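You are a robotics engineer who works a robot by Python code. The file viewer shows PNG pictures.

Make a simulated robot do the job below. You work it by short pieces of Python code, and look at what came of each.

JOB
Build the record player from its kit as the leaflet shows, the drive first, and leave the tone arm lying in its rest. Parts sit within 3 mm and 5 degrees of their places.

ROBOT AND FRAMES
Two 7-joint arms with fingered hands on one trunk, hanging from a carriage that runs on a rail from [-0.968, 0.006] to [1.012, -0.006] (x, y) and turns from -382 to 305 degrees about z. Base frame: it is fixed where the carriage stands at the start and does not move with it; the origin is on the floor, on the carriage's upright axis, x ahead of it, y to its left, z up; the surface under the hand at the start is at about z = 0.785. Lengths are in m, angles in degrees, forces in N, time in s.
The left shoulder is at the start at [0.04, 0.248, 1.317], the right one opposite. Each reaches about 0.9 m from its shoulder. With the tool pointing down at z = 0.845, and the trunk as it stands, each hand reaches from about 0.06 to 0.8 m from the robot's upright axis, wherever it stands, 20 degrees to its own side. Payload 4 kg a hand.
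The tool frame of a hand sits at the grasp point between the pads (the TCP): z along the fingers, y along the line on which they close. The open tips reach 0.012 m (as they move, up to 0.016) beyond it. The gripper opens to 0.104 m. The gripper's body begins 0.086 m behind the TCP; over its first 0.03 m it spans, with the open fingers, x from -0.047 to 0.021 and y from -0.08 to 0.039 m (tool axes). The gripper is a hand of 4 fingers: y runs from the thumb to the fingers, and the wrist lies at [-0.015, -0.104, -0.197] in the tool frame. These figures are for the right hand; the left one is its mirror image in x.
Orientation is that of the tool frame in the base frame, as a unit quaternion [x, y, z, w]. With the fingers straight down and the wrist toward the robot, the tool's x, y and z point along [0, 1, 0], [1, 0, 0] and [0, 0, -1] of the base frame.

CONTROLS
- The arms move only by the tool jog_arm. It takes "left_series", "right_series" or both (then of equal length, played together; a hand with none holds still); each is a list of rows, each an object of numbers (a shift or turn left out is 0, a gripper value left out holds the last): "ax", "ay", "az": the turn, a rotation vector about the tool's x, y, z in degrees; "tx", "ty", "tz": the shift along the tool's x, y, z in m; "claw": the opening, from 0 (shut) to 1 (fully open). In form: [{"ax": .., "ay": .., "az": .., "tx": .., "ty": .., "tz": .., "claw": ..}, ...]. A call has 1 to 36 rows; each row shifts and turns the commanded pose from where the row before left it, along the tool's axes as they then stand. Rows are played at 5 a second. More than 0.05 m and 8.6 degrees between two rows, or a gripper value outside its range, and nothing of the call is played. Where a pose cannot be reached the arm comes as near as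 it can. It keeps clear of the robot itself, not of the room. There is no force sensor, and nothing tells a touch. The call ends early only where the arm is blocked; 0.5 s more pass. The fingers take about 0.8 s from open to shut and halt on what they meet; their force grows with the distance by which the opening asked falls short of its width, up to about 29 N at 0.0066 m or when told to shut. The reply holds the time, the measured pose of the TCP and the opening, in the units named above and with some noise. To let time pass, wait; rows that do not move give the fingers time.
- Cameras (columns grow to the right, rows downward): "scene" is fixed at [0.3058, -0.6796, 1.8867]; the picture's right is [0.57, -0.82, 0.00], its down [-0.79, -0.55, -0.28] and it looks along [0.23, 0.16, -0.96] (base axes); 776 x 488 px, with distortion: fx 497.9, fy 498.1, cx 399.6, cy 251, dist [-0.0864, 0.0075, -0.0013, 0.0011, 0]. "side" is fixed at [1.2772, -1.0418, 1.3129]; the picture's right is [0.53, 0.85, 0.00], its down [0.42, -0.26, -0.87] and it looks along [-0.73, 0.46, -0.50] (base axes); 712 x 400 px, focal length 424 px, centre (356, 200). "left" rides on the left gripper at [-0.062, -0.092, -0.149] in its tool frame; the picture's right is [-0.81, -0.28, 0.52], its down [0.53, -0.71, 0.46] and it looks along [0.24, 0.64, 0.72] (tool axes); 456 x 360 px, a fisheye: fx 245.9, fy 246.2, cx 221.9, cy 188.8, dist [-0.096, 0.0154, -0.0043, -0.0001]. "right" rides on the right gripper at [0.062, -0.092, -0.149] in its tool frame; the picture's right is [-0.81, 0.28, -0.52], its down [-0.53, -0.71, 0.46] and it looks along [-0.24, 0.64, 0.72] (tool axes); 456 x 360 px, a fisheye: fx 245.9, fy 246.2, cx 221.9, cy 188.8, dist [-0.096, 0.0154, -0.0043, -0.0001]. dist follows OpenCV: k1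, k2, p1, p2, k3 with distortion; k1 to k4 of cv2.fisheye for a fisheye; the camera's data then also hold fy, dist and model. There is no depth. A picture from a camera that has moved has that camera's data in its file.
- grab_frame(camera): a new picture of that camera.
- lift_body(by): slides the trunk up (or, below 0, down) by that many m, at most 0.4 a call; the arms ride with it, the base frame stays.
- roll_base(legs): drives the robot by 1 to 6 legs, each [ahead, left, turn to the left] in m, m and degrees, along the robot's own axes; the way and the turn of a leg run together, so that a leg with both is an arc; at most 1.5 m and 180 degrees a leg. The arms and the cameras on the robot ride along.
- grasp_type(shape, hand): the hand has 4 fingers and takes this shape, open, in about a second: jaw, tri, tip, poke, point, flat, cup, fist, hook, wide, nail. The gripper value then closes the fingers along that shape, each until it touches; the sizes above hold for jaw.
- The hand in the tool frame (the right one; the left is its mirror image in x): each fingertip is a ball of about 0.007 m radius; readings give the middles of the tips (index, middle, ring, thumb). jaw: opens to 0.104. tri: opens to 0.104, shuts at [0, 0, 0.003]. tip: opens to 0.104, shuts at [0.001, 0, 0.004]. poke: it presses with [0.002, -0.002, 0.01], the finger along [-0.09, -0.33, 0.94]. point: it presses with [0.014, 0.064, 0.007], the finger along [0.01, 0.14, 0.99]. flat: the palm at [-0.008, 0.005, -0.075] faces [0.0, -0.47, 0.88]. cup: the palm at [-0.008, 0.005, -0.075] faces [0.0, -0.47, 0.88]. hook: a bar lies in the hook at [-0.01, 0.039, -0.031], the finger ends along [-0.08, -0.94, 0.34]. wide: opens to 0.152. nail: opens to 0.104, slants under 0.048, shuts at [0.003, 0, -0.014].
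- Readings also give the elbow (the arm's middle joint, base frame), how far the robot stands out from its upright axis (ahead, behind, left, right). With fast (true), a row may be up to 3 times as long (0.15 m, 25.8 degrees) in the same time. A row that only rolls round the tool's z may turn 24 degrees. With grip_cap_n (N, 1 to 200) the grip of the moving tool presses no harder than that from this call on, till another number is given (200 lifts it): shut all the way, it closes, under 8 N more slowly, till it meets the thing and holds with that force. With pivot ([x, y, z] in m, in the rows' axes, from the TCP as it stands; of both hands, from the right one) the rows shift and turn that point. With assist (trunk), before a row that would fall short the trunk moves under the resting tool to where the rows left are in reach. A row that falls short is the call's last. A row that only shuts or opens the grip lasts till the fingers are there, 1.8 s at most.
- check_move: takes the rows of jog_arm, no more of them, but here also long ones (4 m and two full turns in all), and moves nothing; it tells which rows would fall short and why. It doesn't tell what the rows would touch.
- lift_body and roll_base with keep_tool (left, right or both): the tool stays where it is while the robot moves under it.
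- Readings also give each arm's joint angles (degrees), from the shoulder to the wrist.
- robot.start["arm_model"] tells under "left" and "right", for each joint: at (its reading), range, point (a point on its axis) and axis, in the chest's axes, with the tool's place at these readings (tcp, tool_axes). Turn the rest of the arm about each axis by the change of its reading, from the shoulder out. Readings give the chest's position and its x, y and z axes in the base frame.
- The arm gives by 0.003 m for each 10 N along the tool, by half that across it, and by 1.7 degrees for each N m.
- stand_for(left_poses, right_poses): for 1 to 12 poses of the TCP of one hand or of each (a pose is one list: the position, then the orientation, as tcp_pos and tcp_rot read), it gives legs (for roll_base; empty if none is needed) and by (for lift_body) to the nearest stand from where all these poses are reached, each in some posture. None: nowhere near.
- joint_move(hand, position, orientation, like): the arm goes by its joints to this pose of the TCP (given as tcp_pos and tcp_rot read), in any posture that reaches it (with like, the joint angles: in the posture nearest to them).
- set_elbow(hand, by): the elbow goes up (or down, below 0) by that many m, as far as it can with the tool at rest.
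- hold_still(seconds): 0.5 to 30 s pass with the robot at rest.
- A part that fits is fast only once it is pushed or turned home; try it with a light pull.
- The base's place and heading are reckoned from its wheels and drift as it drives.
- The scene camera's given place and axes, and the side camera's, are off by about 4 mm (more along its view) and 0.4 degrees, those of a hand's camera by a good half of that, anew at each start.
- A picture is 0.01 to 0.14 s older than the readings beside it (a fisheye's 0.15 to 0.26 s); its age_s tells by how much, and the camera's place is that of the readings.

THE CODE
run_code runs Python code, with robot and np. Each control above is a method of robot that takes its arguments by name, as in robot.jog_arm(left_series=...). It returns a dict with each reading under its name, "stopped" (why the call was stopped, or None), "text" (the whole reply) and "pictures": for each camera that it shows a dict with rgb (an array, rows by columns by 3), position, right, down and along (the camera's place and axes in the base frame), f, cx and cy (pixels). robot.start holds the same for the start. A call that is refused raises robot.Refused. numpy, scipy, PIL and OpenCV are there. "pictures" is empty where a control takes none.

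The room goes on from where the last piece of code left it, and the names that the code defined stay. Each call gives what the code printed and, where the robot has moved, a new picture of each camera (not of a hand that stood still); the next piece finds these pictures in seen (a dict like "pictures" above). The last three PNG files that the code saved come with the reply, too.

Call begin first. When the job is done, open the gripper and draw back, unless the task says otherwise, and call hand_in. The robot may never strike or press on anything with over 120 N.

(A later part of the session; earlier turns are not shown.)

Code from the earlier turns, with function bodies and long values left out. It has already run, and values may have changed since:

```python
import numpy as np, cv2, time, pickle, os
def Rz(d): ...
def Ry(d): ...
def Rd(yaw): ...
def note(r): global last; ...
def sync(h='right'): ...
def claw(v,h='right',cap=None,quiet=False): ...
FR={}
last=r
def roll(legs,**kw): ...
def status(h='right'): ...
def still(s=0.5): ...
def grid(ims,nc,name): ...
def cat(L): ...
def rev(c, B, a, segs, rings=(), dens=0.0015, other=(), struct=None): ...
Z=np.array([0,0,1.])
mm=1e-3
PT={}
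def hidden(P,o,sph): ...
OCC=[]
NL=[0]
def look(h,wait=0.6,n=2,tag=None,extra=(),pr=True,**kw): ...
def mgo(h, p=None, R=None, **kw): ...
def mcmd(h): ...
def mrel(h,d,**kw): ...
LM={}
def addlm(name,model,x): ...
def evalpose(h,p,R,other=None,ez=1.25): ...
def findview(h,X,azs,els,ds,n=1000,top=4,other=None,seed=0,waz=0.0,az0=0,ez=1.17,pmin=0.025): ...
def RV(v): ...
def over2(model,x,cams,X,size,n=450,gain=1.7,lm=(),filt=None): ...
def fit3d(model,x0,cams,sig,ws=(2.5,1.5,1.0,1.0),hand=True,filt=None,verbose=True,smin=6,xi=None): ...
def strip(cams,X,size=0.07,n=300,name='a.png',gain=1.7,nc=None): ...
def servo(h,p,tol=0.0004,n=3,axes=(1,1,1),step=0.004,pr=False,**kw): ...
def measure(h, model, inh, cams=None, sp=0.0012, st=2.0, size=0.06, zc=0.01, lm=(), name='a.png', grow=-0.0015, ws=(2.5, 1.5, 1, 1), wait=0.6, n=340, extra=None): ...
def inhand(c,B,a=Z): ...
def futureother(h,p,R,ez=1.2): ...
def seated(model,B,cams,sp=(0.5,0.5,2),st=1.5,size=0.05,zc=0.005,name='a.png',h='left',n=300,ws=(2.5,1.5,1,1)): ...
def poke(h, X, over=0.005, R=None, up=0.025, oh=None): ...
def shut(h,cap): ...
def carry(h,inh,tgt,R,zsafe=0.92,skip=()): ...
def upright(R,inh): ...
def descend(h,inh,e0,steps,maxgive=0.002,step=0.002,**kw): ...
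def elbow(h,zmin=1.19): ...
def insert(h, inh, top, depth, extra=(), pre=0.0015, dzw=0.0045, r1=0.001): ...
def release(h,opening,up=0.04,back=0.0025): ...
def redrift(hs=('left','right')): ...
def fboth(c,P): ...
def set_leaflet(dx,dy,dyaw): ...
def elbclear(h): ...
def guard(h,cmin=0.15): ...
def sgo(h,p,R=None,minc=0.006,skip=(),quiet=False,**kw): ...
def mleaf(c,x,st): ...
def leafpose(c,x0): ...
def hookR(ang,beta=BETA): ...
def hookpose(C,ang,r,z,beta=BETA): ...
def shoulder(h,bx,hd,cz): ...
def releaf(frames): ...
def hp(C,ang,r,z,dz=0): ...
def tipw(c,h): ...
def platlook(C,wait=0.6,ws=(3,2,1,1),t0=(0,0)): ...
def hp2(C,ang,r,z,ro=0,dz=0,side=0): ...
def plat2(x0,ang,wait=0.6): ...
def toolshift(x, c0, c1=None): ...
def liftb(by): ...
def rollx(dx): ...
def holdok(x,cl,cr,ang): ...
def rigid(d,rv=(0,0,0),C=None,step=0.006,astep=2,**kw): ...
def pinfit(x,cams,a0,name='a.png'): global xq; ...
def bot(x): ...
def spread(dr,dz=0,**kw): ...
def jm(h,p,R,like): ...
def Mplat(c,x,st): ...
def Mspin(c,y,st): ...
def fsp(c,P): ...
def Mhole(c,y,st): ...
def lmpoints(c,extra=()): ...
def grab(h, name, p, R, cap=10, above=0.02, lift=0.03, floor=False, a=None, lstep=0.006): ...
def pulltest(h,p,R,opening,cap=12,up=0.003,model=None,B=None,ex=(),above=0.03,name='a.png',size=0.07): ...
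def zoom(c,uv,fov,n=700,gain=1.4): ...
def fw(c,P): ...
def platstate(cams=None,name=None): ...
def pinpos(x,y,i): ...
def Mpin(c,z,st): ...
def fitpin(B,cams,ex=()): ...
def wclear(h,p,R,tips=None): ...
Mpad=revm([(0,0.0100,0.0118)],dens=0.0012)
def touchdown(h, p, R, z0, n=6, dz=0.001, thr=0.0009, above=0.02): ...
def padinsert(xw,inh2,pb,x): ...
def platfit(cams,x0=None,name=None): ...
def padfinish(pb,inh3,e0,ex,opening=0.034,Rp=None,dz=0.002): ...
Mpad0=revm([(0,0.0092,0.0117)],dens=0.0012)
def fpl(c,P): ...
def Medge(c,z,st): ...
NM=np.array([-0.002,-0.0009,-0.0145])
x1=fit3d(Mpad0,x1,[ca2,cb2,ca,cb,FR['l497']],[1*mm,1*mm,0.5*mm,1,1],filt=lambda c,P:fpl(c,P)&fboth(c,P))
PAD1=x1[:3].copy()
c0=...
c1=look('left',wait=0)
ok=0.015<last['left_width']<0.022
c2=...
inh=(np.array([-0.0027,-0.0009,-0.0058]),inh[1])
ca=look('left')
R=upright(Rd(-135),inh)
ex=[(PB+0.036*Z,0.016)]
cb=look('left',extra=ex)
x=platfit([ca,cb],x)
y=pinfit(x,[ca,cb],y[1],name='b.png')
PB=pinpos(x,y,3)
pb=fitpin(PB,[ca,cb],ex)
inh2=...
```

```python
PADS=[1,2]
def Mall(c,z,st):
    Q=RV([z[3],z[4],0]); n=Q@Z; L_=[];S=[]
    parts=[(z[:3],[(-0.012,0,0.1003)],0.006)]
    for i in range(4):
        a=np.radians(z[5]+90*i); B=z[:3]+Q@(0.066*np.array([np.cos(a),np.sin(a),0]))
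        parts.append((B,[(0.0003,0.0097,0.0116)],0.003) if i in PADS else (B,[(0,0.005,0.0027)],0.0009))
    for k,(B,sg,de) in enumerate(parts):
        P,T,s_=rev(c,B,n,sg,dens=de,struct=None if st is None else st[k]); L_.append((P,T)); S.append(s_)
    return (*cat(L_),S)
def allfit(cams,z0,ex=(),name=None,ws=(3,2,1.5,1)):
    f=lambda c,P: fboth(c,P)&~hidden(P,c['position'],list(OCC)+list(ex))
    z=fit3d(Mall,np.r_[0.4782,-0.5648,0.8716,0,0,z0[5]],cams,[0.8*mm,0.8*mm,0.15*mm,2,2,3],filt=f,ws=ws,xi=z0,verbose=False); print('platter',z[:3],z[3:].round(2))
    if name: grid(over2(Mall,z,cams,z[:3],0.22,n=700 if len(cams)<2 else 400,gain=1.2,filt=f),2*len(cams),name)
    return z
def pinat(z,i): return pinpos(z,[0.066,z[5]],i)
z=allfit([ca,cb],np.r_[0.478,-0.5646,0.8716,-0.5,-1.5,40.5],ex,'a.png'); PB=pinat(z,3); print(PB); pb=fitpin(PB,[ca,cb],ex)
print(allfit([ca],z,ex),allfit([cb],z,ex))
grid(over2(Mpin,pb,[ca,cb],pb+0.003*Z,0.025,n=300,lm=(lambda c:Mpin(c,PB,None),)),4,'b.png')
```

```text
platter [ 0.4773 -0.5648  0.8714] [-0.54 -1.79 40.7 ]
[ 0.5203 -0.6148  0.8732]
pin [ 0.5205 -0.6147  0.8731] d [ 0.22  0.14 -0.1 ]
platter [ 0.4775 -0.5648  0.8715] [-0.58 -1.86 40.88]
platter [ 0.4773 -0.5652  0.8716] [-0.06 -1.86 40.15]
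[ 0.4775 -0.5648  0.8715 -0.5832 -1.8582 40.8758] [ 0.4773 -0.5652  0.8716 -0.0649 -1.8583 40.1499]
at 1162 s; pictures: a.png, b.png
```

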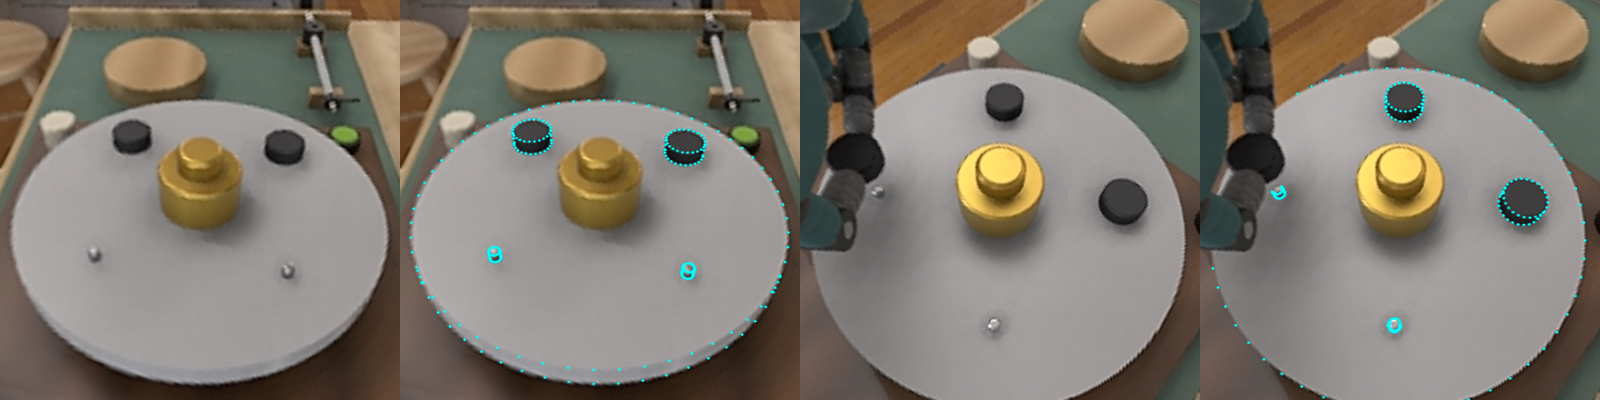

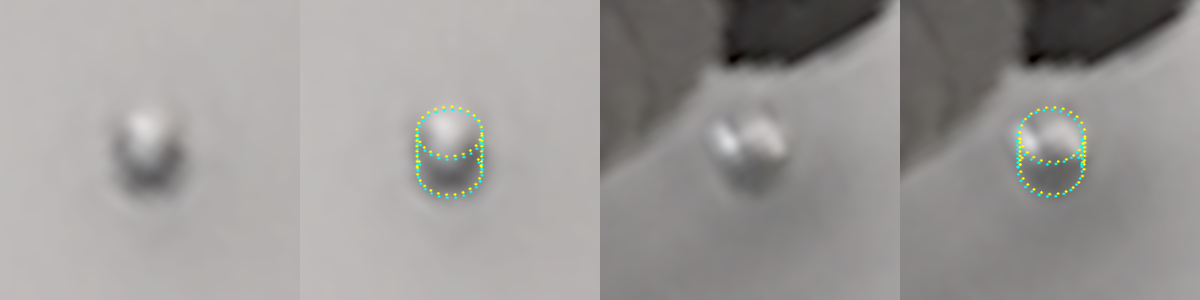

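```python
def padinsert1(inh,pb,z):
    addlm('platter_in',Mall,z); c=look('left',pr=False,extra=[(pb+0.03*Z,0.02)])
    mrel('left',pb+0.009*Z-(c['tool'][0]+c['tool'][1]@inh[0]),step=0.005,quiet=True); ex=[(pb+0.012*Z,0.018)]
    e0,ok,c,c2=insert('left',inh,pb+0.006*Z,0.006,extra=ex,pre=0.0008,dzw=0.0048,r1=0.0009); print(ok)
    LM.pop('platter_in',None); c=look('left',pr=False,extra=ex,wait=0)
    z1=allfit([c],z,ex,ws=(5,3,2,1)); xw,inh3,cams=measure('left',Mpad,inh,cams=[c],size=0.05,zc=0.0,st=3,sp=0.0006,extra=ex,n=400)
    print('pad above platter',round((xw[:3]-z1[:3])@(RV([z1[3],z1[4],0])@Z)*1e3,1))
    return xw,inh3,e0,ex,z1
inh=(np.array([-0.0027,-0.0012,-0.0056]),inh2[1]); pb=np.array([0.5203,-0.6148,0.8732])
xw,inh3,e0,ex,z1=padinsert1(inh,pb,z); print(pinat(z1,3))
```

```text
l575 align err [-0.   -0.23 -0.57] tilt [-0.   0.1] (310, 0, 0.08)
l576 part(if not slipped) [ 0.5209 -0.6147  0.8741] give [ 0.6  0.2 -0.6]
True
platter [ 0.4779 -0.5651  0.8715] [-0.4  -0.94 40.32]
  fit n [48] med 0.13
l577 part [ 0.521  -0.6142  0.8733] tilt [ 3.5 -2.8] in hand [-3.1 -1.6 -4.8] tool-cmd [ 1.  -0.7 -0.8] [(153, 0, 0.1)]
pad above platter 0.7
[ 0.5206 -0.6154  0.8726]
at 1173 s; pictures: scene, left, side, a.png
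```

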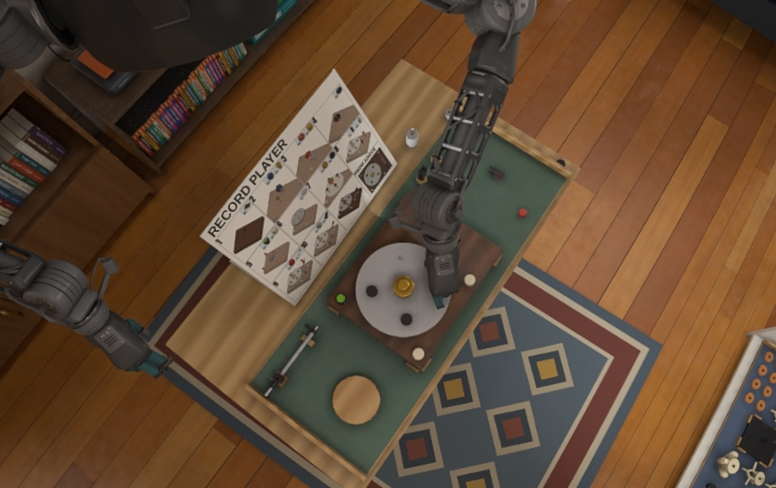

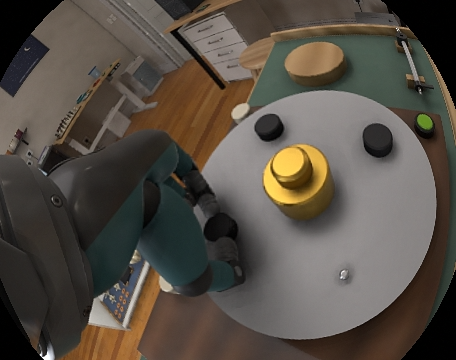

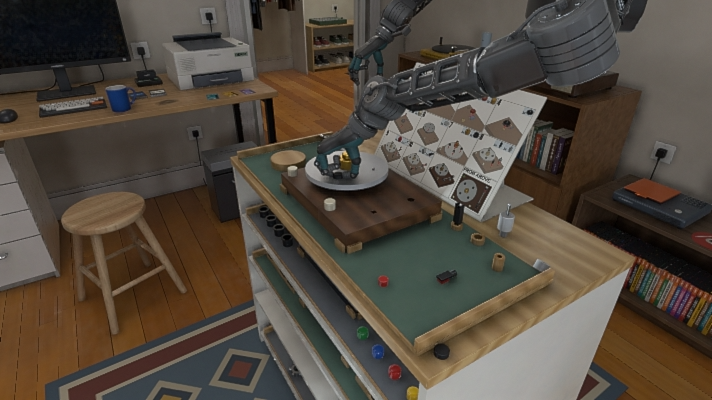

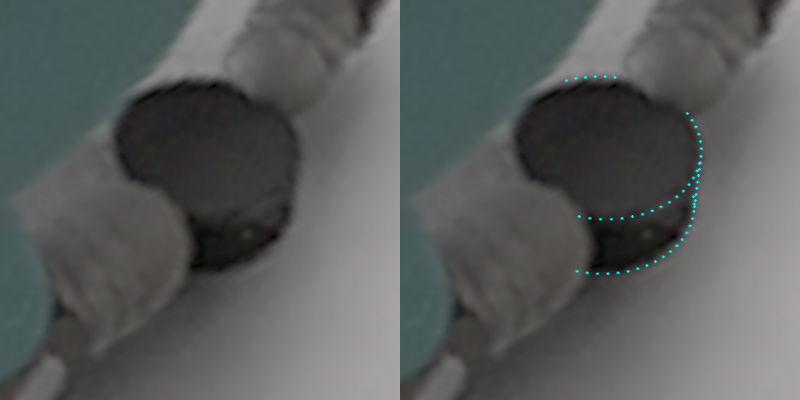

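```python
def padfinish1(i,z,inh3,e0,ex,dz=0.001):
    c,g=descend('left',inh3,e0,[dz],extra=ex)
    release('left',0.034,up=0.055,back=0.0005)
    note(robot.grasp_type(shape='poke',hand='left')); PADS.append(i)
    c=look('left',pr=False); z1=allfit([c],z); B=pinat(z1,i)
    xs=seated(Mpad,B,[c],size=0.05,zc=0.004,sp=(1,1,0.3),name='b.png')
    if np.linalg.norm(xs[:3]-B)>0.002 or np.abs(xs[3:]).max()>8: raise RuntimeError('pad not down')
    R=mcmd('left')[1]
    poke('left',xs[:3]+0.010*Z+0.0035*R[:,1],over=0.008); sd=None; mrel('left',[0,0,0.02],quiet=True)
    c=look('left',pr=False); z1=allfit([c],z1,ws=(5,3,2,1),name='a.png'); xs=seated(Mpad,pinat(z1,i),[c],size=0.05,zc=0.004,sp=(1,1,0.3),name=None)
    return z1
z=padfinish1(3,z1,inh3,e0,ex)
```

```text
l578 part(if not slipped) [ 0.5209 -0.6143  0.8733] give [0.6 0.1 0.5]
platter [ 0.4779 -0.565   0.8715] [-0.17 -0.81 40.87]
seated [ 0.5212 -0.6149  0.8722] d [ 0.09  0.03 -0.03] tilt [-0.5 -0.5]
press: tool-p [-0.8 -3.6 -4.5] give [-0.8 -3.6  3.5] [-0.0023, -0.0006, 0.0031]
platter [ 0.4782 -0.5649  0.8715] [ 0.15 -0.3  39.42]
seated [ 0.52   -0.6157  0.8715] d [-0.08  0.18 -0.08] tilt [ 0.5 -0.4]
at 1188 s; pictures: scene, left, side, b.png, a.png
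```

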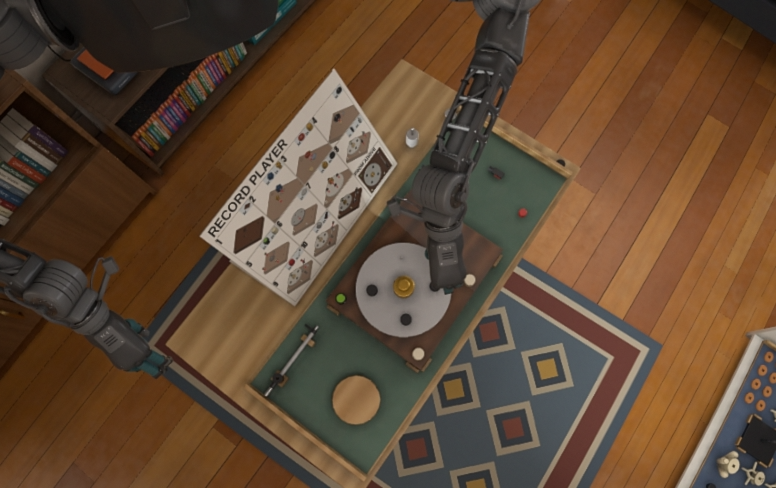

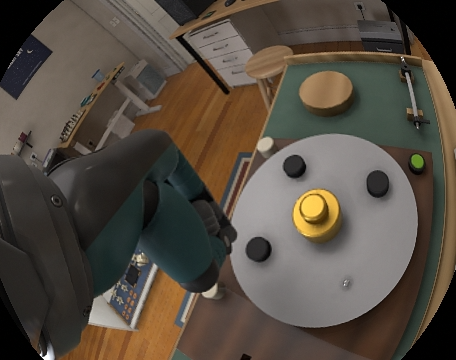

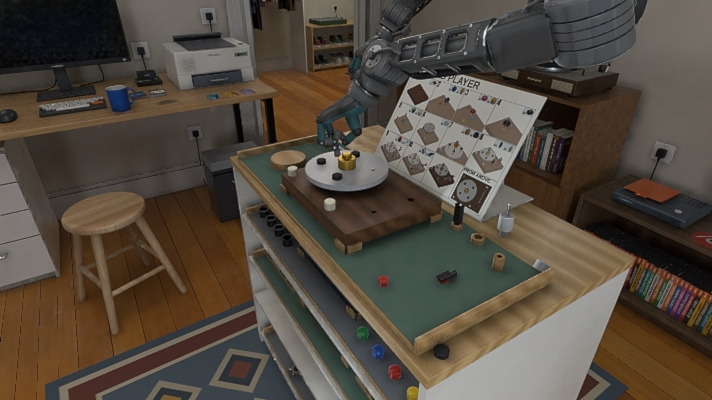

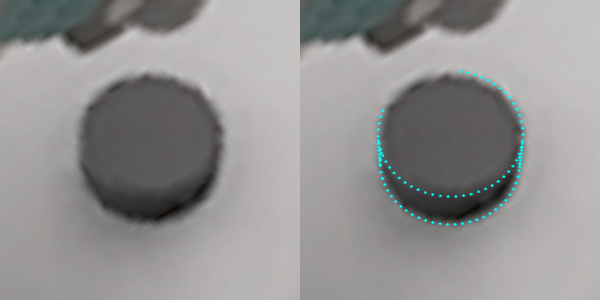

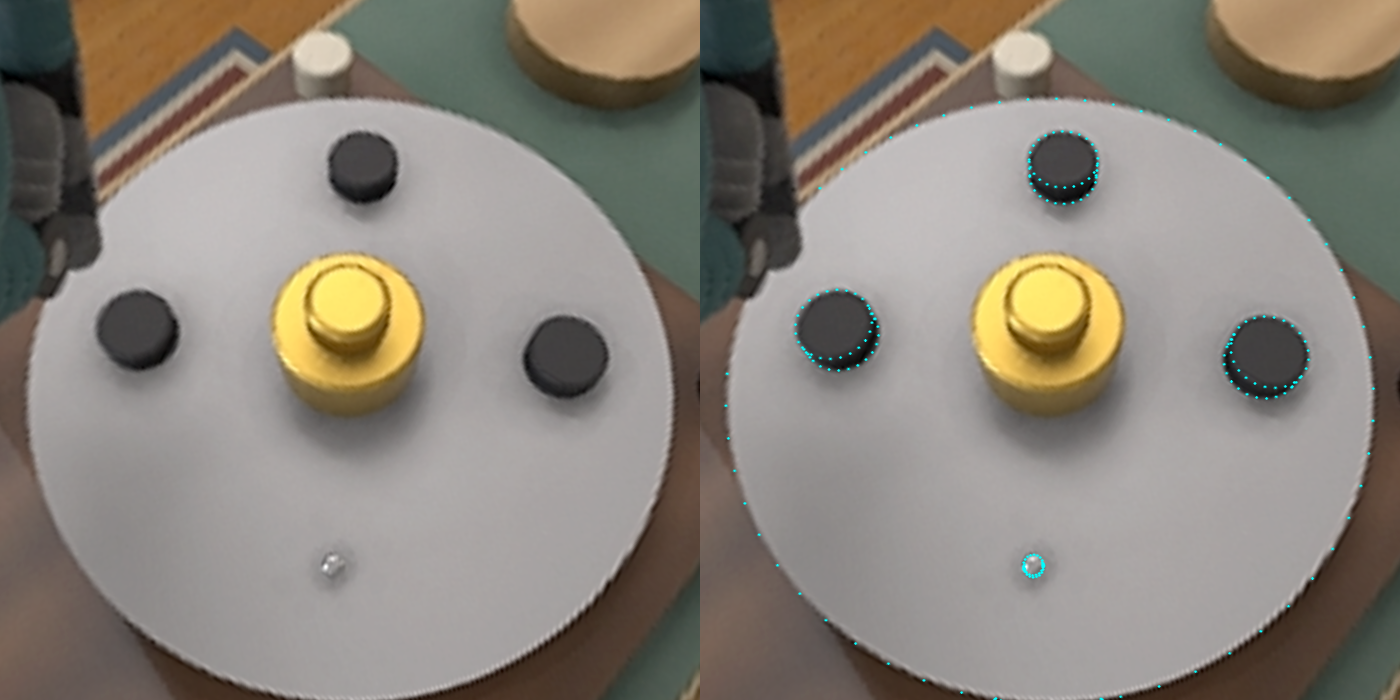

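```python
mgo('left',np.r_[mcmd('left')[0][:2],0.95],quiet=True); sgo('left',[0.52,-0.56,0.96],Rd(-135),quiet=True)
liftb(0.12); roll([[0.0,0.0,35.0]]); liftb(-0.115); still(0.5); sync('left'); sync('right'); status('left'); status('right')
note(robot.grasp_type(shape='nail',hand='left')); claw(0.034/0.104,'left',cap=6,quiet=True)
ds=redrift()
P4=PT['pad4']; Rp=Ry(7)@Rd(-90)
print(evalpose('left',np.array([P4[0],P4[1],0.779]),Rp,ez=1.17))
```

```text
lift 0.12 chest 1.322 -> 1.4415 t 1191.8
None [0.5979, -0.0011, -125.5] -> [0.6007, 0.002, -90.4] [0.6013, -0.0035, 1.4416] [[-0.0082, -1.0, 0.0], [1.0, -0.0082, 0.0], [0.0, 0.0, 1.0]]
[0.3299, -0.5002, 1.0749] [0.985, 0.171, -0.001, 0.001]
lift -0.115 chest 1.4416 -> 1.3234 t 1196.3
L t 1196.9 pos [ 0.8563 -0.5045  0.9658] err [0. 0. 0.] rot [0. 0. 0.] w 0.0 q [58, 69, -81, 119, 38, -53, 56] chz 1.3234 elbz 1.2512 clr 0.266 
R t 1196.9 pos [ 0.3298 -0.5005  0.9603] err [0. 0. 0.] rot [0. 0. 0.] w 0.0566 q [87, 70, -115, 117, 46, -37, 50] chz 1.3234 elbz 1.3049 clr 0.206 
l583 tool [ 0.8568 -0.5042  0.9657] -cmd [ 0.46 -0.17 -0.12] [0.05 0.18 0.05] -avg [ 0.61 -0.5   0.23] q (359, 0, 0.06)
    [ 0.61 -0.5   0.23] [ 0.07  0.08 -0.03]
r584 tool [ 0.3299 -0.4999  0.96  ] -cmd [ 0.09  0.07 -0.27] [-0.05  0.02 -0.12] -avg [-0.21 -0.11  0.34] q (383, 14, 0.09)
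    [-0.21 -0.11  0.34] [ 0.02  0.02 -0.02]
{'env': (np.float64(-0.014), 'table'), 'pair': np.float64(0.532), 'q': array([ 59.,  31., -95.,  33., 105., -19.,  -5.]), 'e': np.float64(0.0), 'aenv': np.float64(0.078), 'apair': np.float64(0.377), 'elb': array([ 0.99, -0.3 ,  1.17])}
at 1201 s; pictures: scene, right, left, side
```

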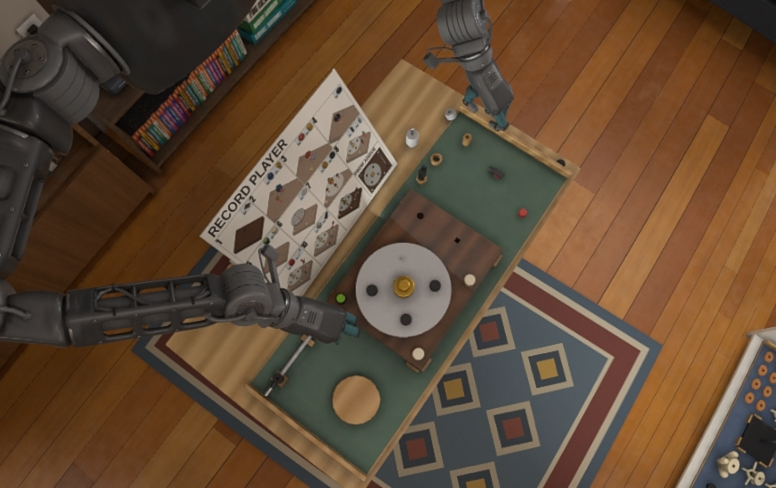

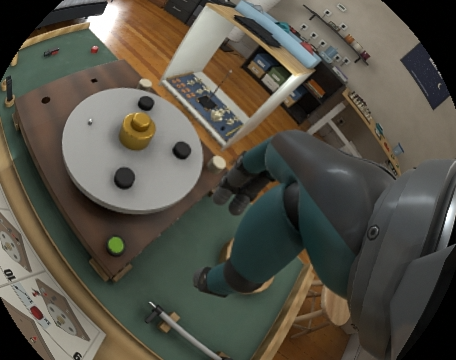

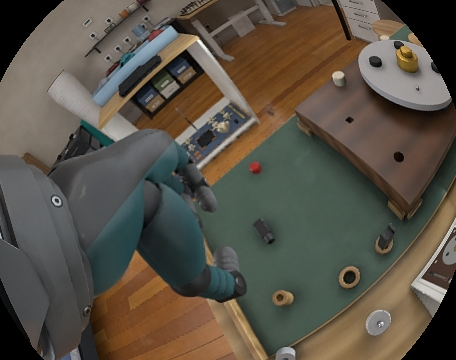

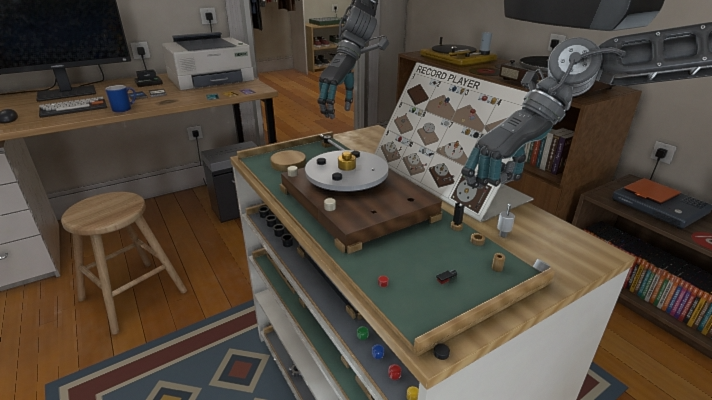

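```python
B4=np.array([P4[0],P4[1],0.785]); p=B4+0.0082*Z-Rp@NM; print(p)
sgo('left',np.r_[p[:2],0.90],Rp); ca=look('left')
mgo('left',np.r_[p[:2],0.835],step=0.015,quiet=True); cb=look('left')
def fwall(c,P):
    o=np.asarray(c['position']); d=P-o; t=(0.8137-o[2])/d[:,2]; Q=o+t[:,None]*d
    return (Q[:,0]>0.9545)&fboth(c,P)
x4=fit3d(Mpad0,np.r_[B4,0,0],[ca,cb],[1*mm,1*mm,0.3*mm,0.5,0.5],filt=fwall); print(x4)
grid(over2(Mpad0,x4,[ca,cb],x4[:3]+0.004*Z,0.07,n=380,filt=fwall,lm=('rim',)),4,'a.png')
```

```text
[ 0.9671 -0.6937  0.7786]
L t 1203.3 pos [ 0.9685 -0.6938  0.8979] err [ 1.4  0.4 -2.1] rot [0.1 0.5 0.1] w 0.0343 q [60, 47, -78, 61, 72, -34, 21] chz 1.3255 elbz 1.2084 clr 0.319 
l585 tool [ 0.9688 -0.6938  0.8977] -cmd [ 1.61 -0.08 -2.28] [-0.17  0.22  0.15] -avg [-0.16 -0.91  0.22] q (157, 0, 0.09)
l586 tool [ 0.9673 -0.693   0.8354] -cmd [0.18 0.7  0.36] [-0.13  0.23  0.18] -avg [ 0.03 -0.67  0.43] q (114, 0, 0.13)
  fit n [64, 13] med 0.12
[ 0.9671 -0.6925  0.785  -0.0337 -0.0473]
at 1206 s; pictures: scene, left, side, a.png
```

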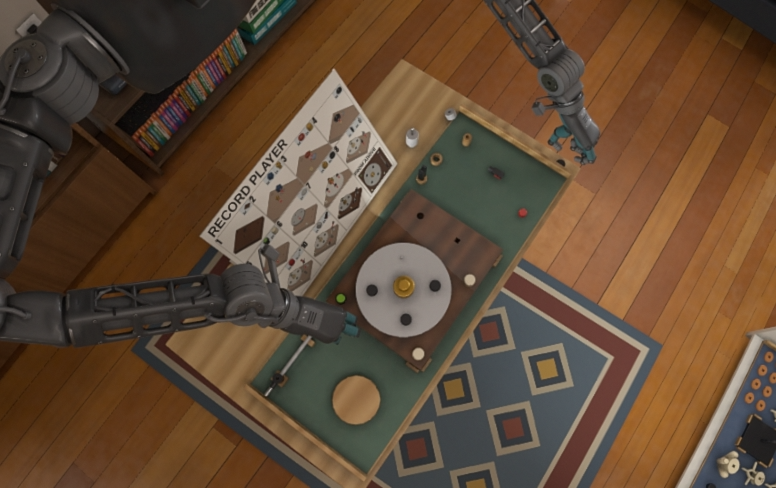

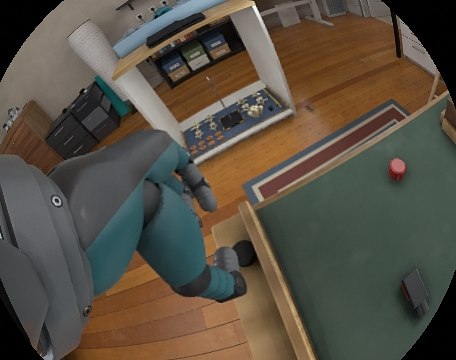

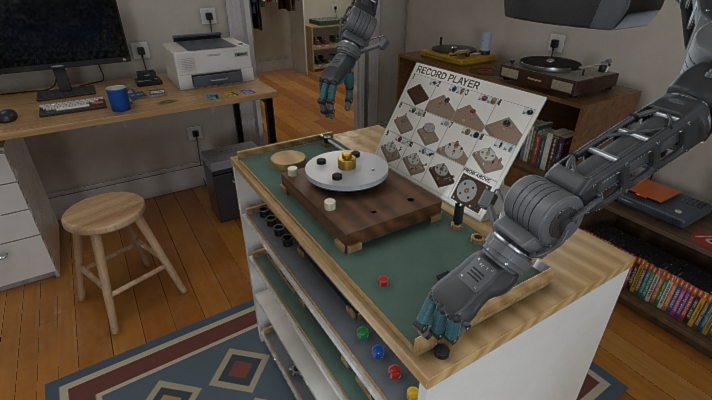

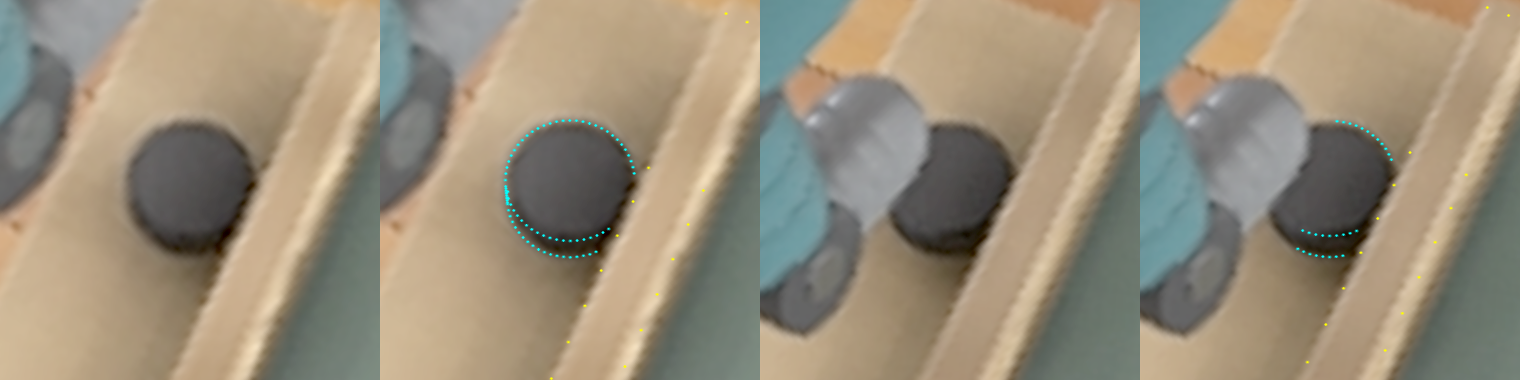

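```python
B4=np.r_[x4[:2],0.785]; p=B4+0.0082*Z-Rp@NM+[0.0006,0,0]; a_=-Rp[:,2]
mgo('left',p+0.04*a_,step=0.01,quiet=True); c=look('left'); e=c['tool'][0]-c['cmd'][0]
for s_ in (0.022,0.012):
    mgo('left',p+s_*a_-e,step=0.005,quiet=True); c=look('left'); print(((c['tool'][0]-p-s_*a_)*1e3).round(1),last['left_fingertips'][0],last['left_fingertips'][3]); e=c['tool'][0]-c['cmd'][0]
mgo('left',p+0.004*a_-e,step=0.003,quiet=True); c=servo('left',p+0.003*a_,tol=0.0006,n=2); e0=c['tool'][0]-c['cmd'][0]
for i in range(4):
    mrel('left',[0,0,-0.001],step=0.002,quiet=True,check=False); c0=look('left',pr=False); g=c0['tool'][0]-c0['cmd'][0]-e0
    print(((c0['tool'][0]-p)*1e3).round(1),'give',(g*1e3).round(1),last['left_fingertips'][0],last['left_fingertips'][3])
    if c0['tool'][0][2]<p[2]+0.0003 or g[2]>0.0013: break
print('pad in tool',(inhand(c0,B4)[0]*1e3).round(1))
grid(over2(Mpad0,x4,[c0],x4[:3]+0.004*Z,0.08,n=500,filt=fwall),2,'a.png')
```

```text
l587 tool [ 0.9739 -0.6922  0.8195] -cmd [1.06 1.25 1.23] [-0.11  0.25  0.2 ] -avg [-0.05 -1.07  0.65] q (114, 0, 0.11)
l588 tool [ 0.9706 -0.694   0.8002] -cmd [1.01 0.63 1.08] [-0.11  0.23  0.24] -avg [ 0.22 -0.65  0.84] q (97, 0, 0.13)
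[-0.  -0.6 -0.2] [-0.0021, 0.024, -0.0141] [-0.0022, -0.0245, -0.015]
l589 tool [ 0.9685 -0.6936  0.7894] -cmd [ 0.12  0.42 -0.02] [-0.11  0.26  0.2 ] -avg [ 0.15 -0.54  0.46] q (86, 0, 0.11)
[-0.9 -0.2 -1.1] [-0.0021, 0.024, -0.0141] [-0.0022, -0.0245, -0.015]
l591 servo err [-0.12 -0.48  0.8 ] (91, 0, 0.12)
[0.7 0.2 2.7] give [ 0.5  0.7 -0.1] [-0.0021, 0.024, -0.0141] [-0.0022, -0.0245, -0.015]
[-0.2 -0.7  1.5] give [-0.4 -0.2 -0.2] [-0.0021, 0.024, -0.0141] [-0.0022, -0.0245, -0.015]
[-1.1 -1.4 -0.7] give [-1.3 -0.9 -1.4] [-0.0021, 0.024, -0.0141] [-0.0022, -0.0245, -0.015]
pad in tool [-0.6 -2.3 -7.1]
at 1217 s; pictures: scene, left, side, a.png
```

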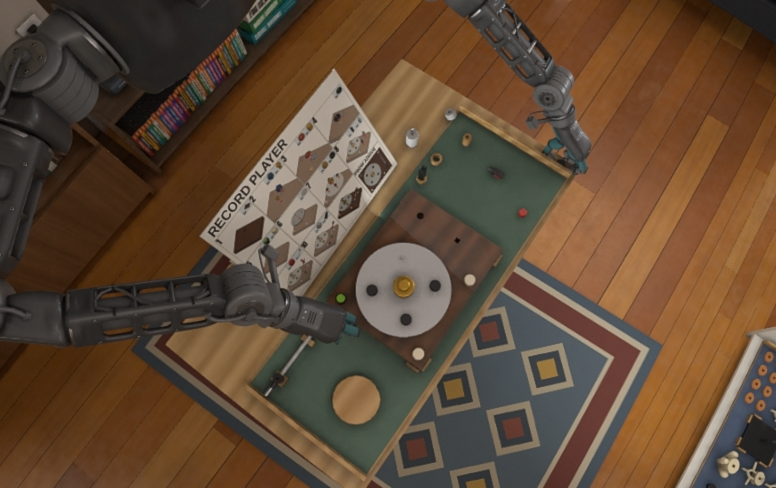

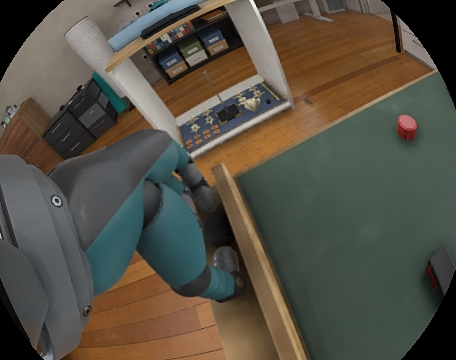

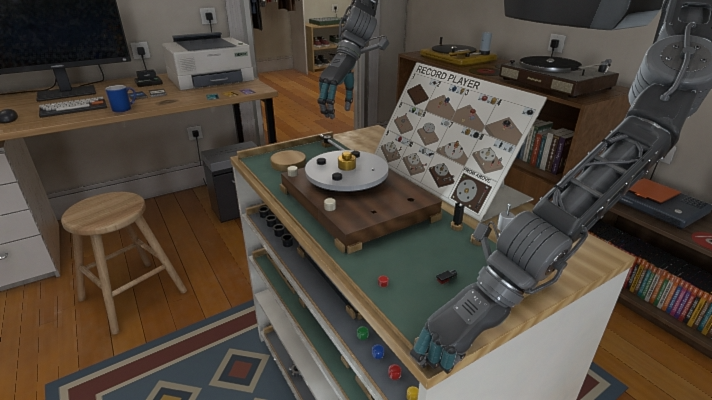

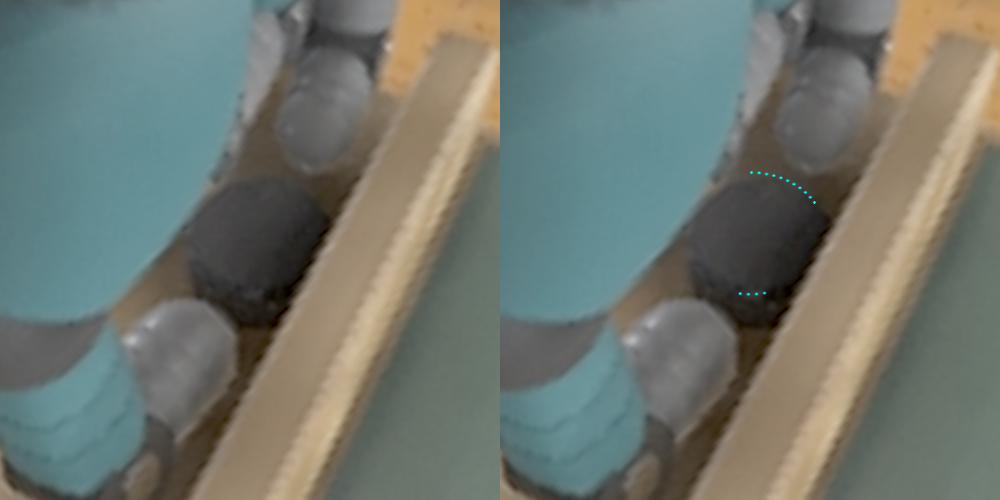

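```python
LM.pop('pad4',None)
shut('left',6); c1=look('left',wait=0)
assert 0.015<last['left_width']<0.022
mrel('left',[0.001,0,0.004],step=0.002,quiet=True); c2=look('left'); print(last['left_width'])
assert 0.015<last['left_width']<0.022
mrel('left',[0.004,0,0.03],step=0.004,quiet=True); c3=look('left'); print(last['left_width'],last['left_fingertips'])
inh=inhand(c1,B4); inh=(np.array([inh[0][0]-0.0003,-0.0012,inh[0][2]]),inh[1]); print(np.round(inh[0]*1e3,1))
xw,inh2,cams=measure('left',Mpad,inh,cams=[c3],size=0.05,zc=0.004,st=3)
strip([c1,c2,c3],lambda c:c['tool'][0]+0.012*Z,0.06,400,'b.png',1.7)
```

```text
shut 0.018 [[-0.0032, 0.0164, -0.0133], [0.0087, -0.0026, -0.0556], [0.0245, -0.0063, -0.0646], [-0.003, -0.0181, -0.015]]
l595 tool [ 0.9685 -0.6944  0.7794] -cmd [ 0.89 -0.27  0.5 ] [-0.08  0.21  0.19] -avg [ 0.52 -0.48  0.8 ] q (86, 0, 0.11)
l596 tool [ 0.9696 -0.694   0.783 ] -cmd [0.98 0.2  0.18] [-0.01  0.22  0.21] -avg [ 0.34 -0.55  0.83] q (91, 0, 0.09)
0.018
l597 tool [ 0.9732 -0.6947  0.8131] -cmd [ 0.58 -0.53  0.25] [-0.09  0.24  0.19] -avg [ 0.59 -0.41  0.91] q (93, 0, 0.07)
0.0179 [[-0.0032, 0.0164, -0.0133], [0.0086, -0.0019, -0.059], [0.025, -0.0038, -0.0648], [-0.0032, -0.0178, -0.014]]
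[-2.4 -1.2 -5.4]
  fit n [53] med 0.16
l597 part [ 0.9715 -0.6932  0.8178] tilt [4.  2.9] in hand [-2.3 -1.5 -4.4] tool-cmd [ 0.6 -0.5  0.2] [(93, 0, 0.07)]
at 1223 s; pictures: scene, left, side, a.png, b.png
```

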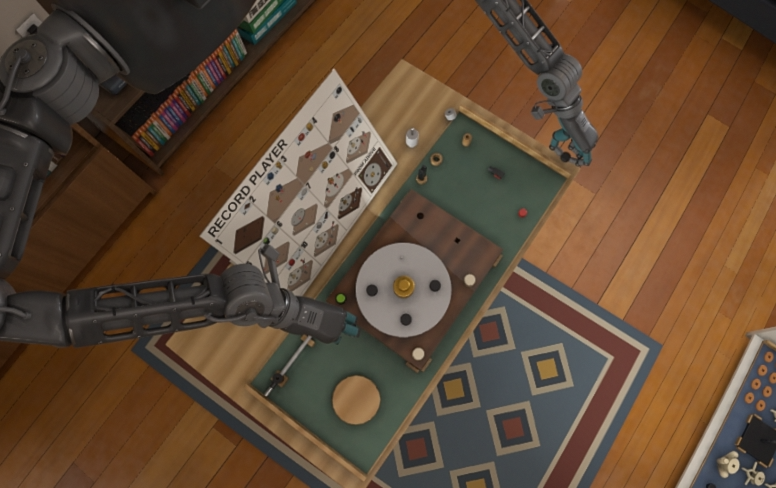

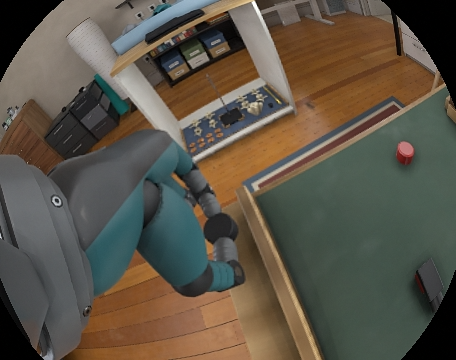

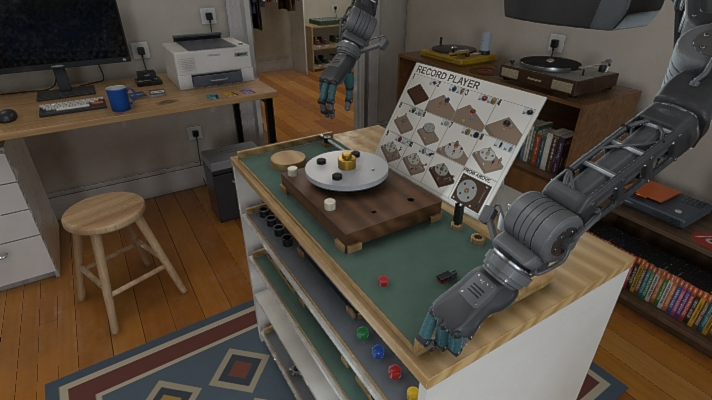

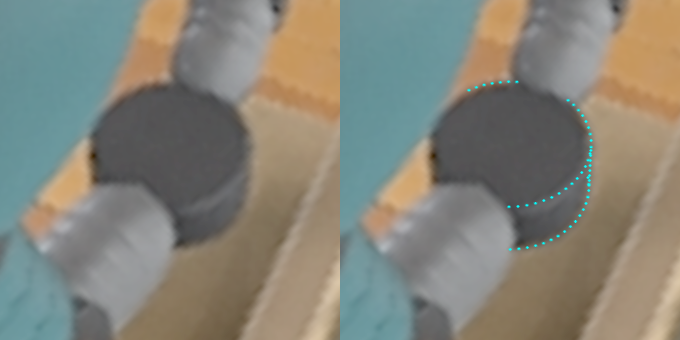

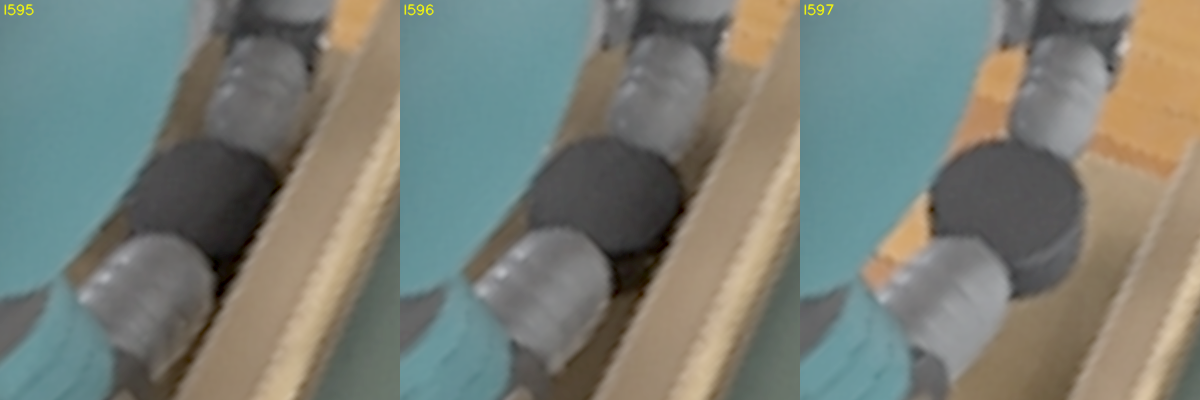

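```python
mgo('left',np.r_[mcmd('left')[0][:2],0.925],step=0.02,quiet=True)
PB=pinat(z,0); R=Rz(-5)@Rp; print(PB,wclear('left',PB-R@inh[0],R))
sgo('left',[0.70,-0.56,0.925],R,quiet=True)
fo=futureother('left',PB-R@inh[0],R)
vs=findview('right',PB+0.012*Z,(-30,30),(12,35),(0.17,0.26),n=1500,top=5,other=fo,ez=1.2)
```

```text
[ 0.5292 -0.523   0.8719] 0.0154
  future [  69.   13. -107.   86.   28.  -59.   97.] 0.0
0 az -4 el 13 d 0.183 [104. 113.] -31 [ 0.4915 -0.6353  0.9298] env 0.019 pair 0.033 [  65.   37. -106.   63.   28.   46.    7.] [ 0.18 -0.29  1.2 ]
1 az -9 el 16 d 0.174 [96. 81.] -32 [ 0.4751 -0.6488  0.9364] env 0.024 pair 0.048 [  62.   42. -101.   74.   41.   30.  -11.] [ 0.15 -0.27  1.2 ]
2 az 3 el 13 d 0.189 [102.  96.] -41 [ 0.4964 -0.6414  0.9515] env 0.025 pair 0.034 [  65.   35. -105.   60.   25.   52.    0.] [ 0.19 -0.29  1.2 ]
3 az -27 el 18 d 0.176 [ 65. 169.] -32 [ 0.4777 -0.6055  0.9649] env 0.022 pair 0.038 [ 50.  49. -87.  85.  47.  33. -17.] [ 0.13 -0.22  1.17]
4 az -26 el 17 d 0.183 [109.  88.] -37 [ 0.446  -0.6202  0.9401] env 0.03 pair 0.043 [ 34.  48. -64.  91.  47.   8. -37.] [ 0.13 -0.18  1.14]
at 1227 s; pictures: scene, left, side
```

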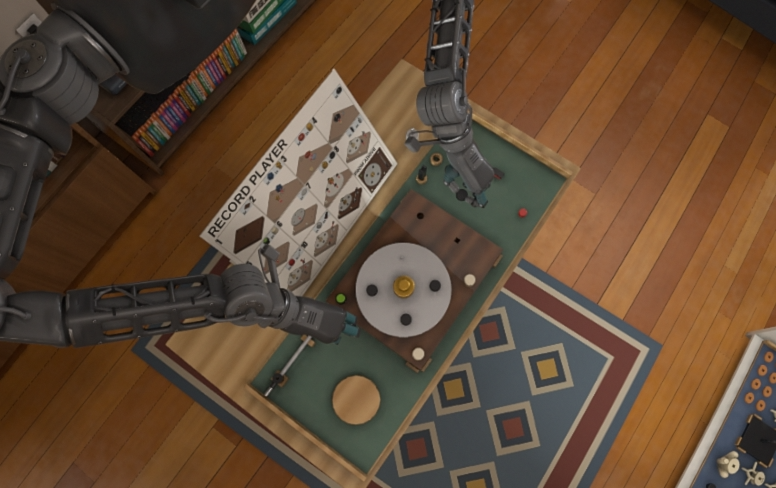

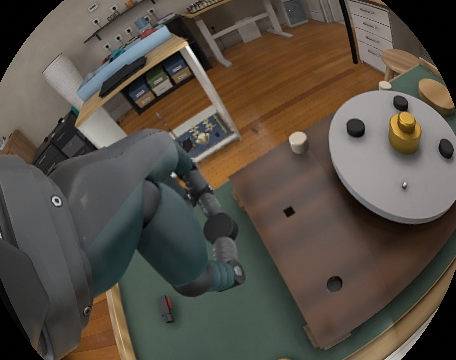

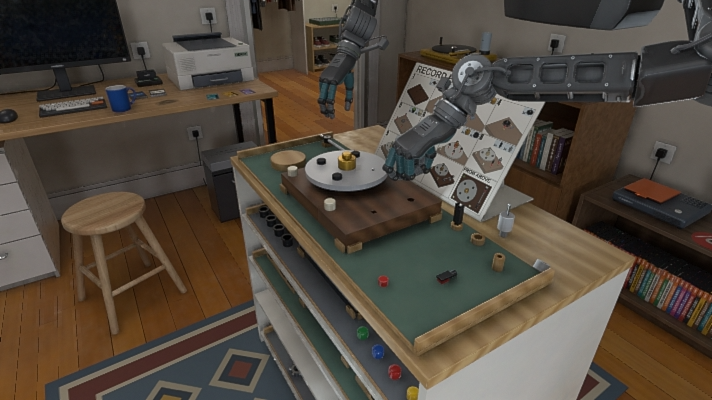

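```python
VQ=vs[1]
mgo('right',[0.33,-0.53,1.05],quiet=True)
jm('right',VQ[0]+[-0.02,0,0.11],VQ[1],[66,42,-101,80,41,25,-11])
sgo('right',VQ[0]+[0,0,0.03],VQ[1]); sgo('right',*VQ)
carry('left',inh,PB+0.03*Z,R,zsafe=0.925)
ex=[(PB+0.034*Z,0.016)]
cams=[look('left',pr=False,extra=ex),look('right',wait=0,pr=False,extra=ex)]
z=allfit(cams,z,ex); PB=pinat(z,0); pb=fitpin(PB,cams,ex)
xw,inh2,cams=measure('left',Mpad,inh,cams=cams,size=0.07,zc=-0.01,st=4,extra=ex,lm=(lambda c:Mpin(c,pb,None),))
```

```text
R t 1230.8 pos [ 0.4566 -0.6486  1.0481] err [1.5 0.2 1.7] rot [-0.2 -0.  -0. ] w 0.0566 q [74, 53, -102, 89, 37, 22, -1] chz 1.3249 elbz 1.2603 clr 0.246 
R t 1233.0 pos [ 0.4763 -0.6493  0.9658] err [ 1.2 -0.  -0.6] rot [-0.1 -0.1  0. ] w 0.0566 q [63, 45, -97, 79, 37, 26, -8] chz 1.3249 elbz 1.2095 clr 0.206 
R t 1233.6 pos [ 0.4753 -0.6485  0.9369] err [0.2 0.8 0.5] rot [-0.1 -0.1  0. ] w 0.0566 q [60, 43, -97, 74, 37, 29, -9] chz 1.3249 elbz 1.1927 clr 0.193 
L t 1236.7 pos [ 0.5308 -0.5242  0.8974] err [0.  0.7 1.2] rot [0.2 0.2 0.1] w 0.0183 q [55, 16, -86, 90, 22, -68, 81] chz 1.3246 elbz 1.1454 clr 0.170 
platter [ 0.4781 -0.5653  0.8715] [ 0.17 -0.3  39.42]
pin [ 0.5292 -0.5232  0.872 ] d [0.09 0.21 0.1 ]
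  fit n [44, 69] med 0.21
l598 part [ 0.5301 -0.5234  0.9038] tilt [1.4 1.5] in hand [-2.3 -1.3 -5.8] tool-cmd [ 0.8 -0.5  1.5] [(214, 0, 0.11), (43, 0, 0.09)]
at 1237 s; pictures: scene, right, left, side, a.png
```

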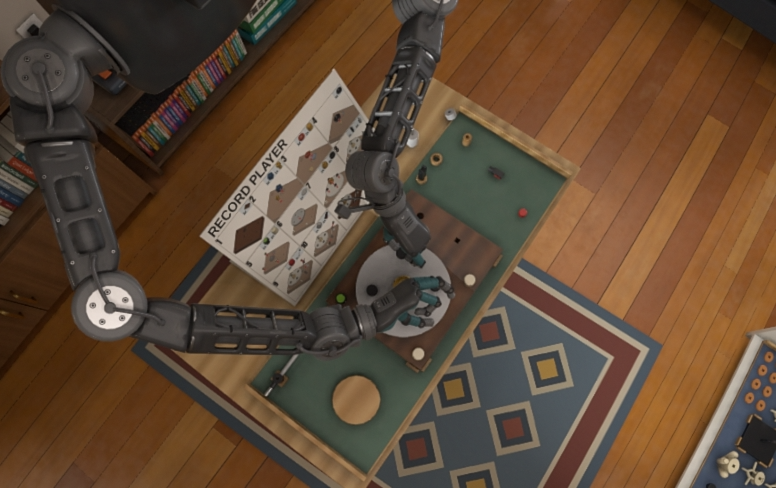

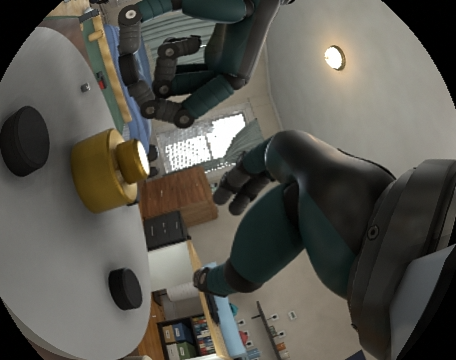

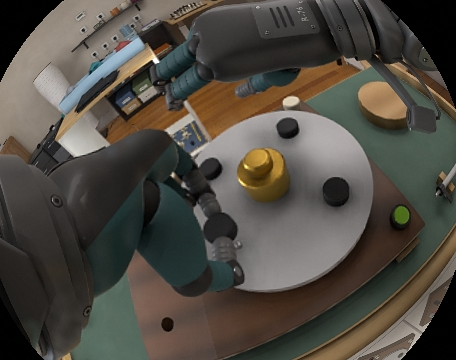

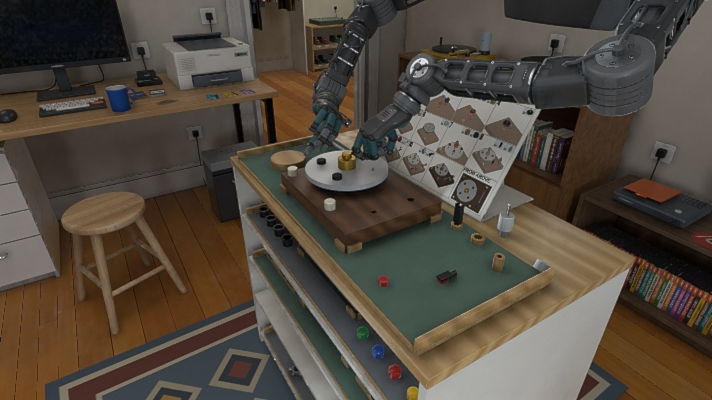

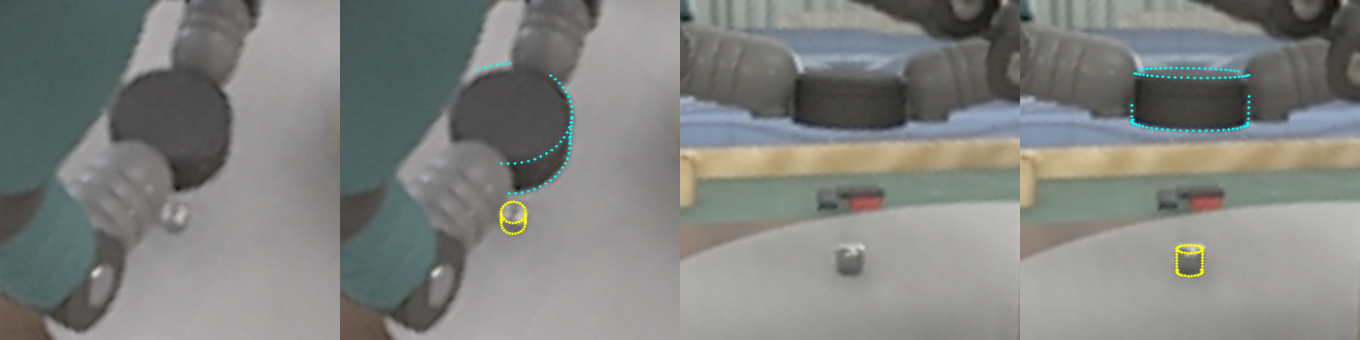

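```python
elbow('left',1.2)
xw,inh3,e0,ex=padinsert(xw,inh2,pb,z[:5])
cams=[FR['l%d'%(NL[0]-1)],FR['r%d'%NL[0]]]; z1=allfit(cams,z,ex,ws=(5,3,2,1)); print('pad above platter',round((xw[:3]-z1[:3])@(RV([z1[3],z1[4],0])@Z)*1e3,1))
```

```text
L t 1238.2 pos [ 0.5311 -0.5248  0.8982] err [0.3 0.1 2. ] rot [-0.2  0.4 -0. ] w 0.0183 q [68, 16, -102, 90, 29, -62, 93] chz 1.3261 elbz 1.2031 clr 0.197 
  fit n [52, 73] med 0.21
l600 part [ 0.5289 -0.523   0.8809] tilt [2.2 1.8] in hand [-2.5 -1.4 -5.5] tool-cmd [ 0.7 -0.4  1.7] [(267, 0, 0.11), (50, 0, 0.1)]
l603 align err [0.19 0.18 0.68] tilt [2.2 1.8] (269, 0, 0.12)
l604 part(if not slipped) [ 0.528  -0.5227  0.8745] give [-1.3  0.4 -0.1]
True
  fit n [51, 76] med 0.14
l605 part [ 0.5283 -0.5228  0.8742] tilt [ 0.8 -0. ] in hand [-2.2 -1.5 -5.2] tool-cmd [-0.4 -0.1  1.3] [(212, 0, 0.12), (29, 0, 0.11)]
above platter 2.2
platter [ 0.4781 -0.5655  0.8716] [-0.1  -0.53 39.39]
pad above platter 2.2
at 1249 s; pictures: scene, left, side, b.png, a.png
```

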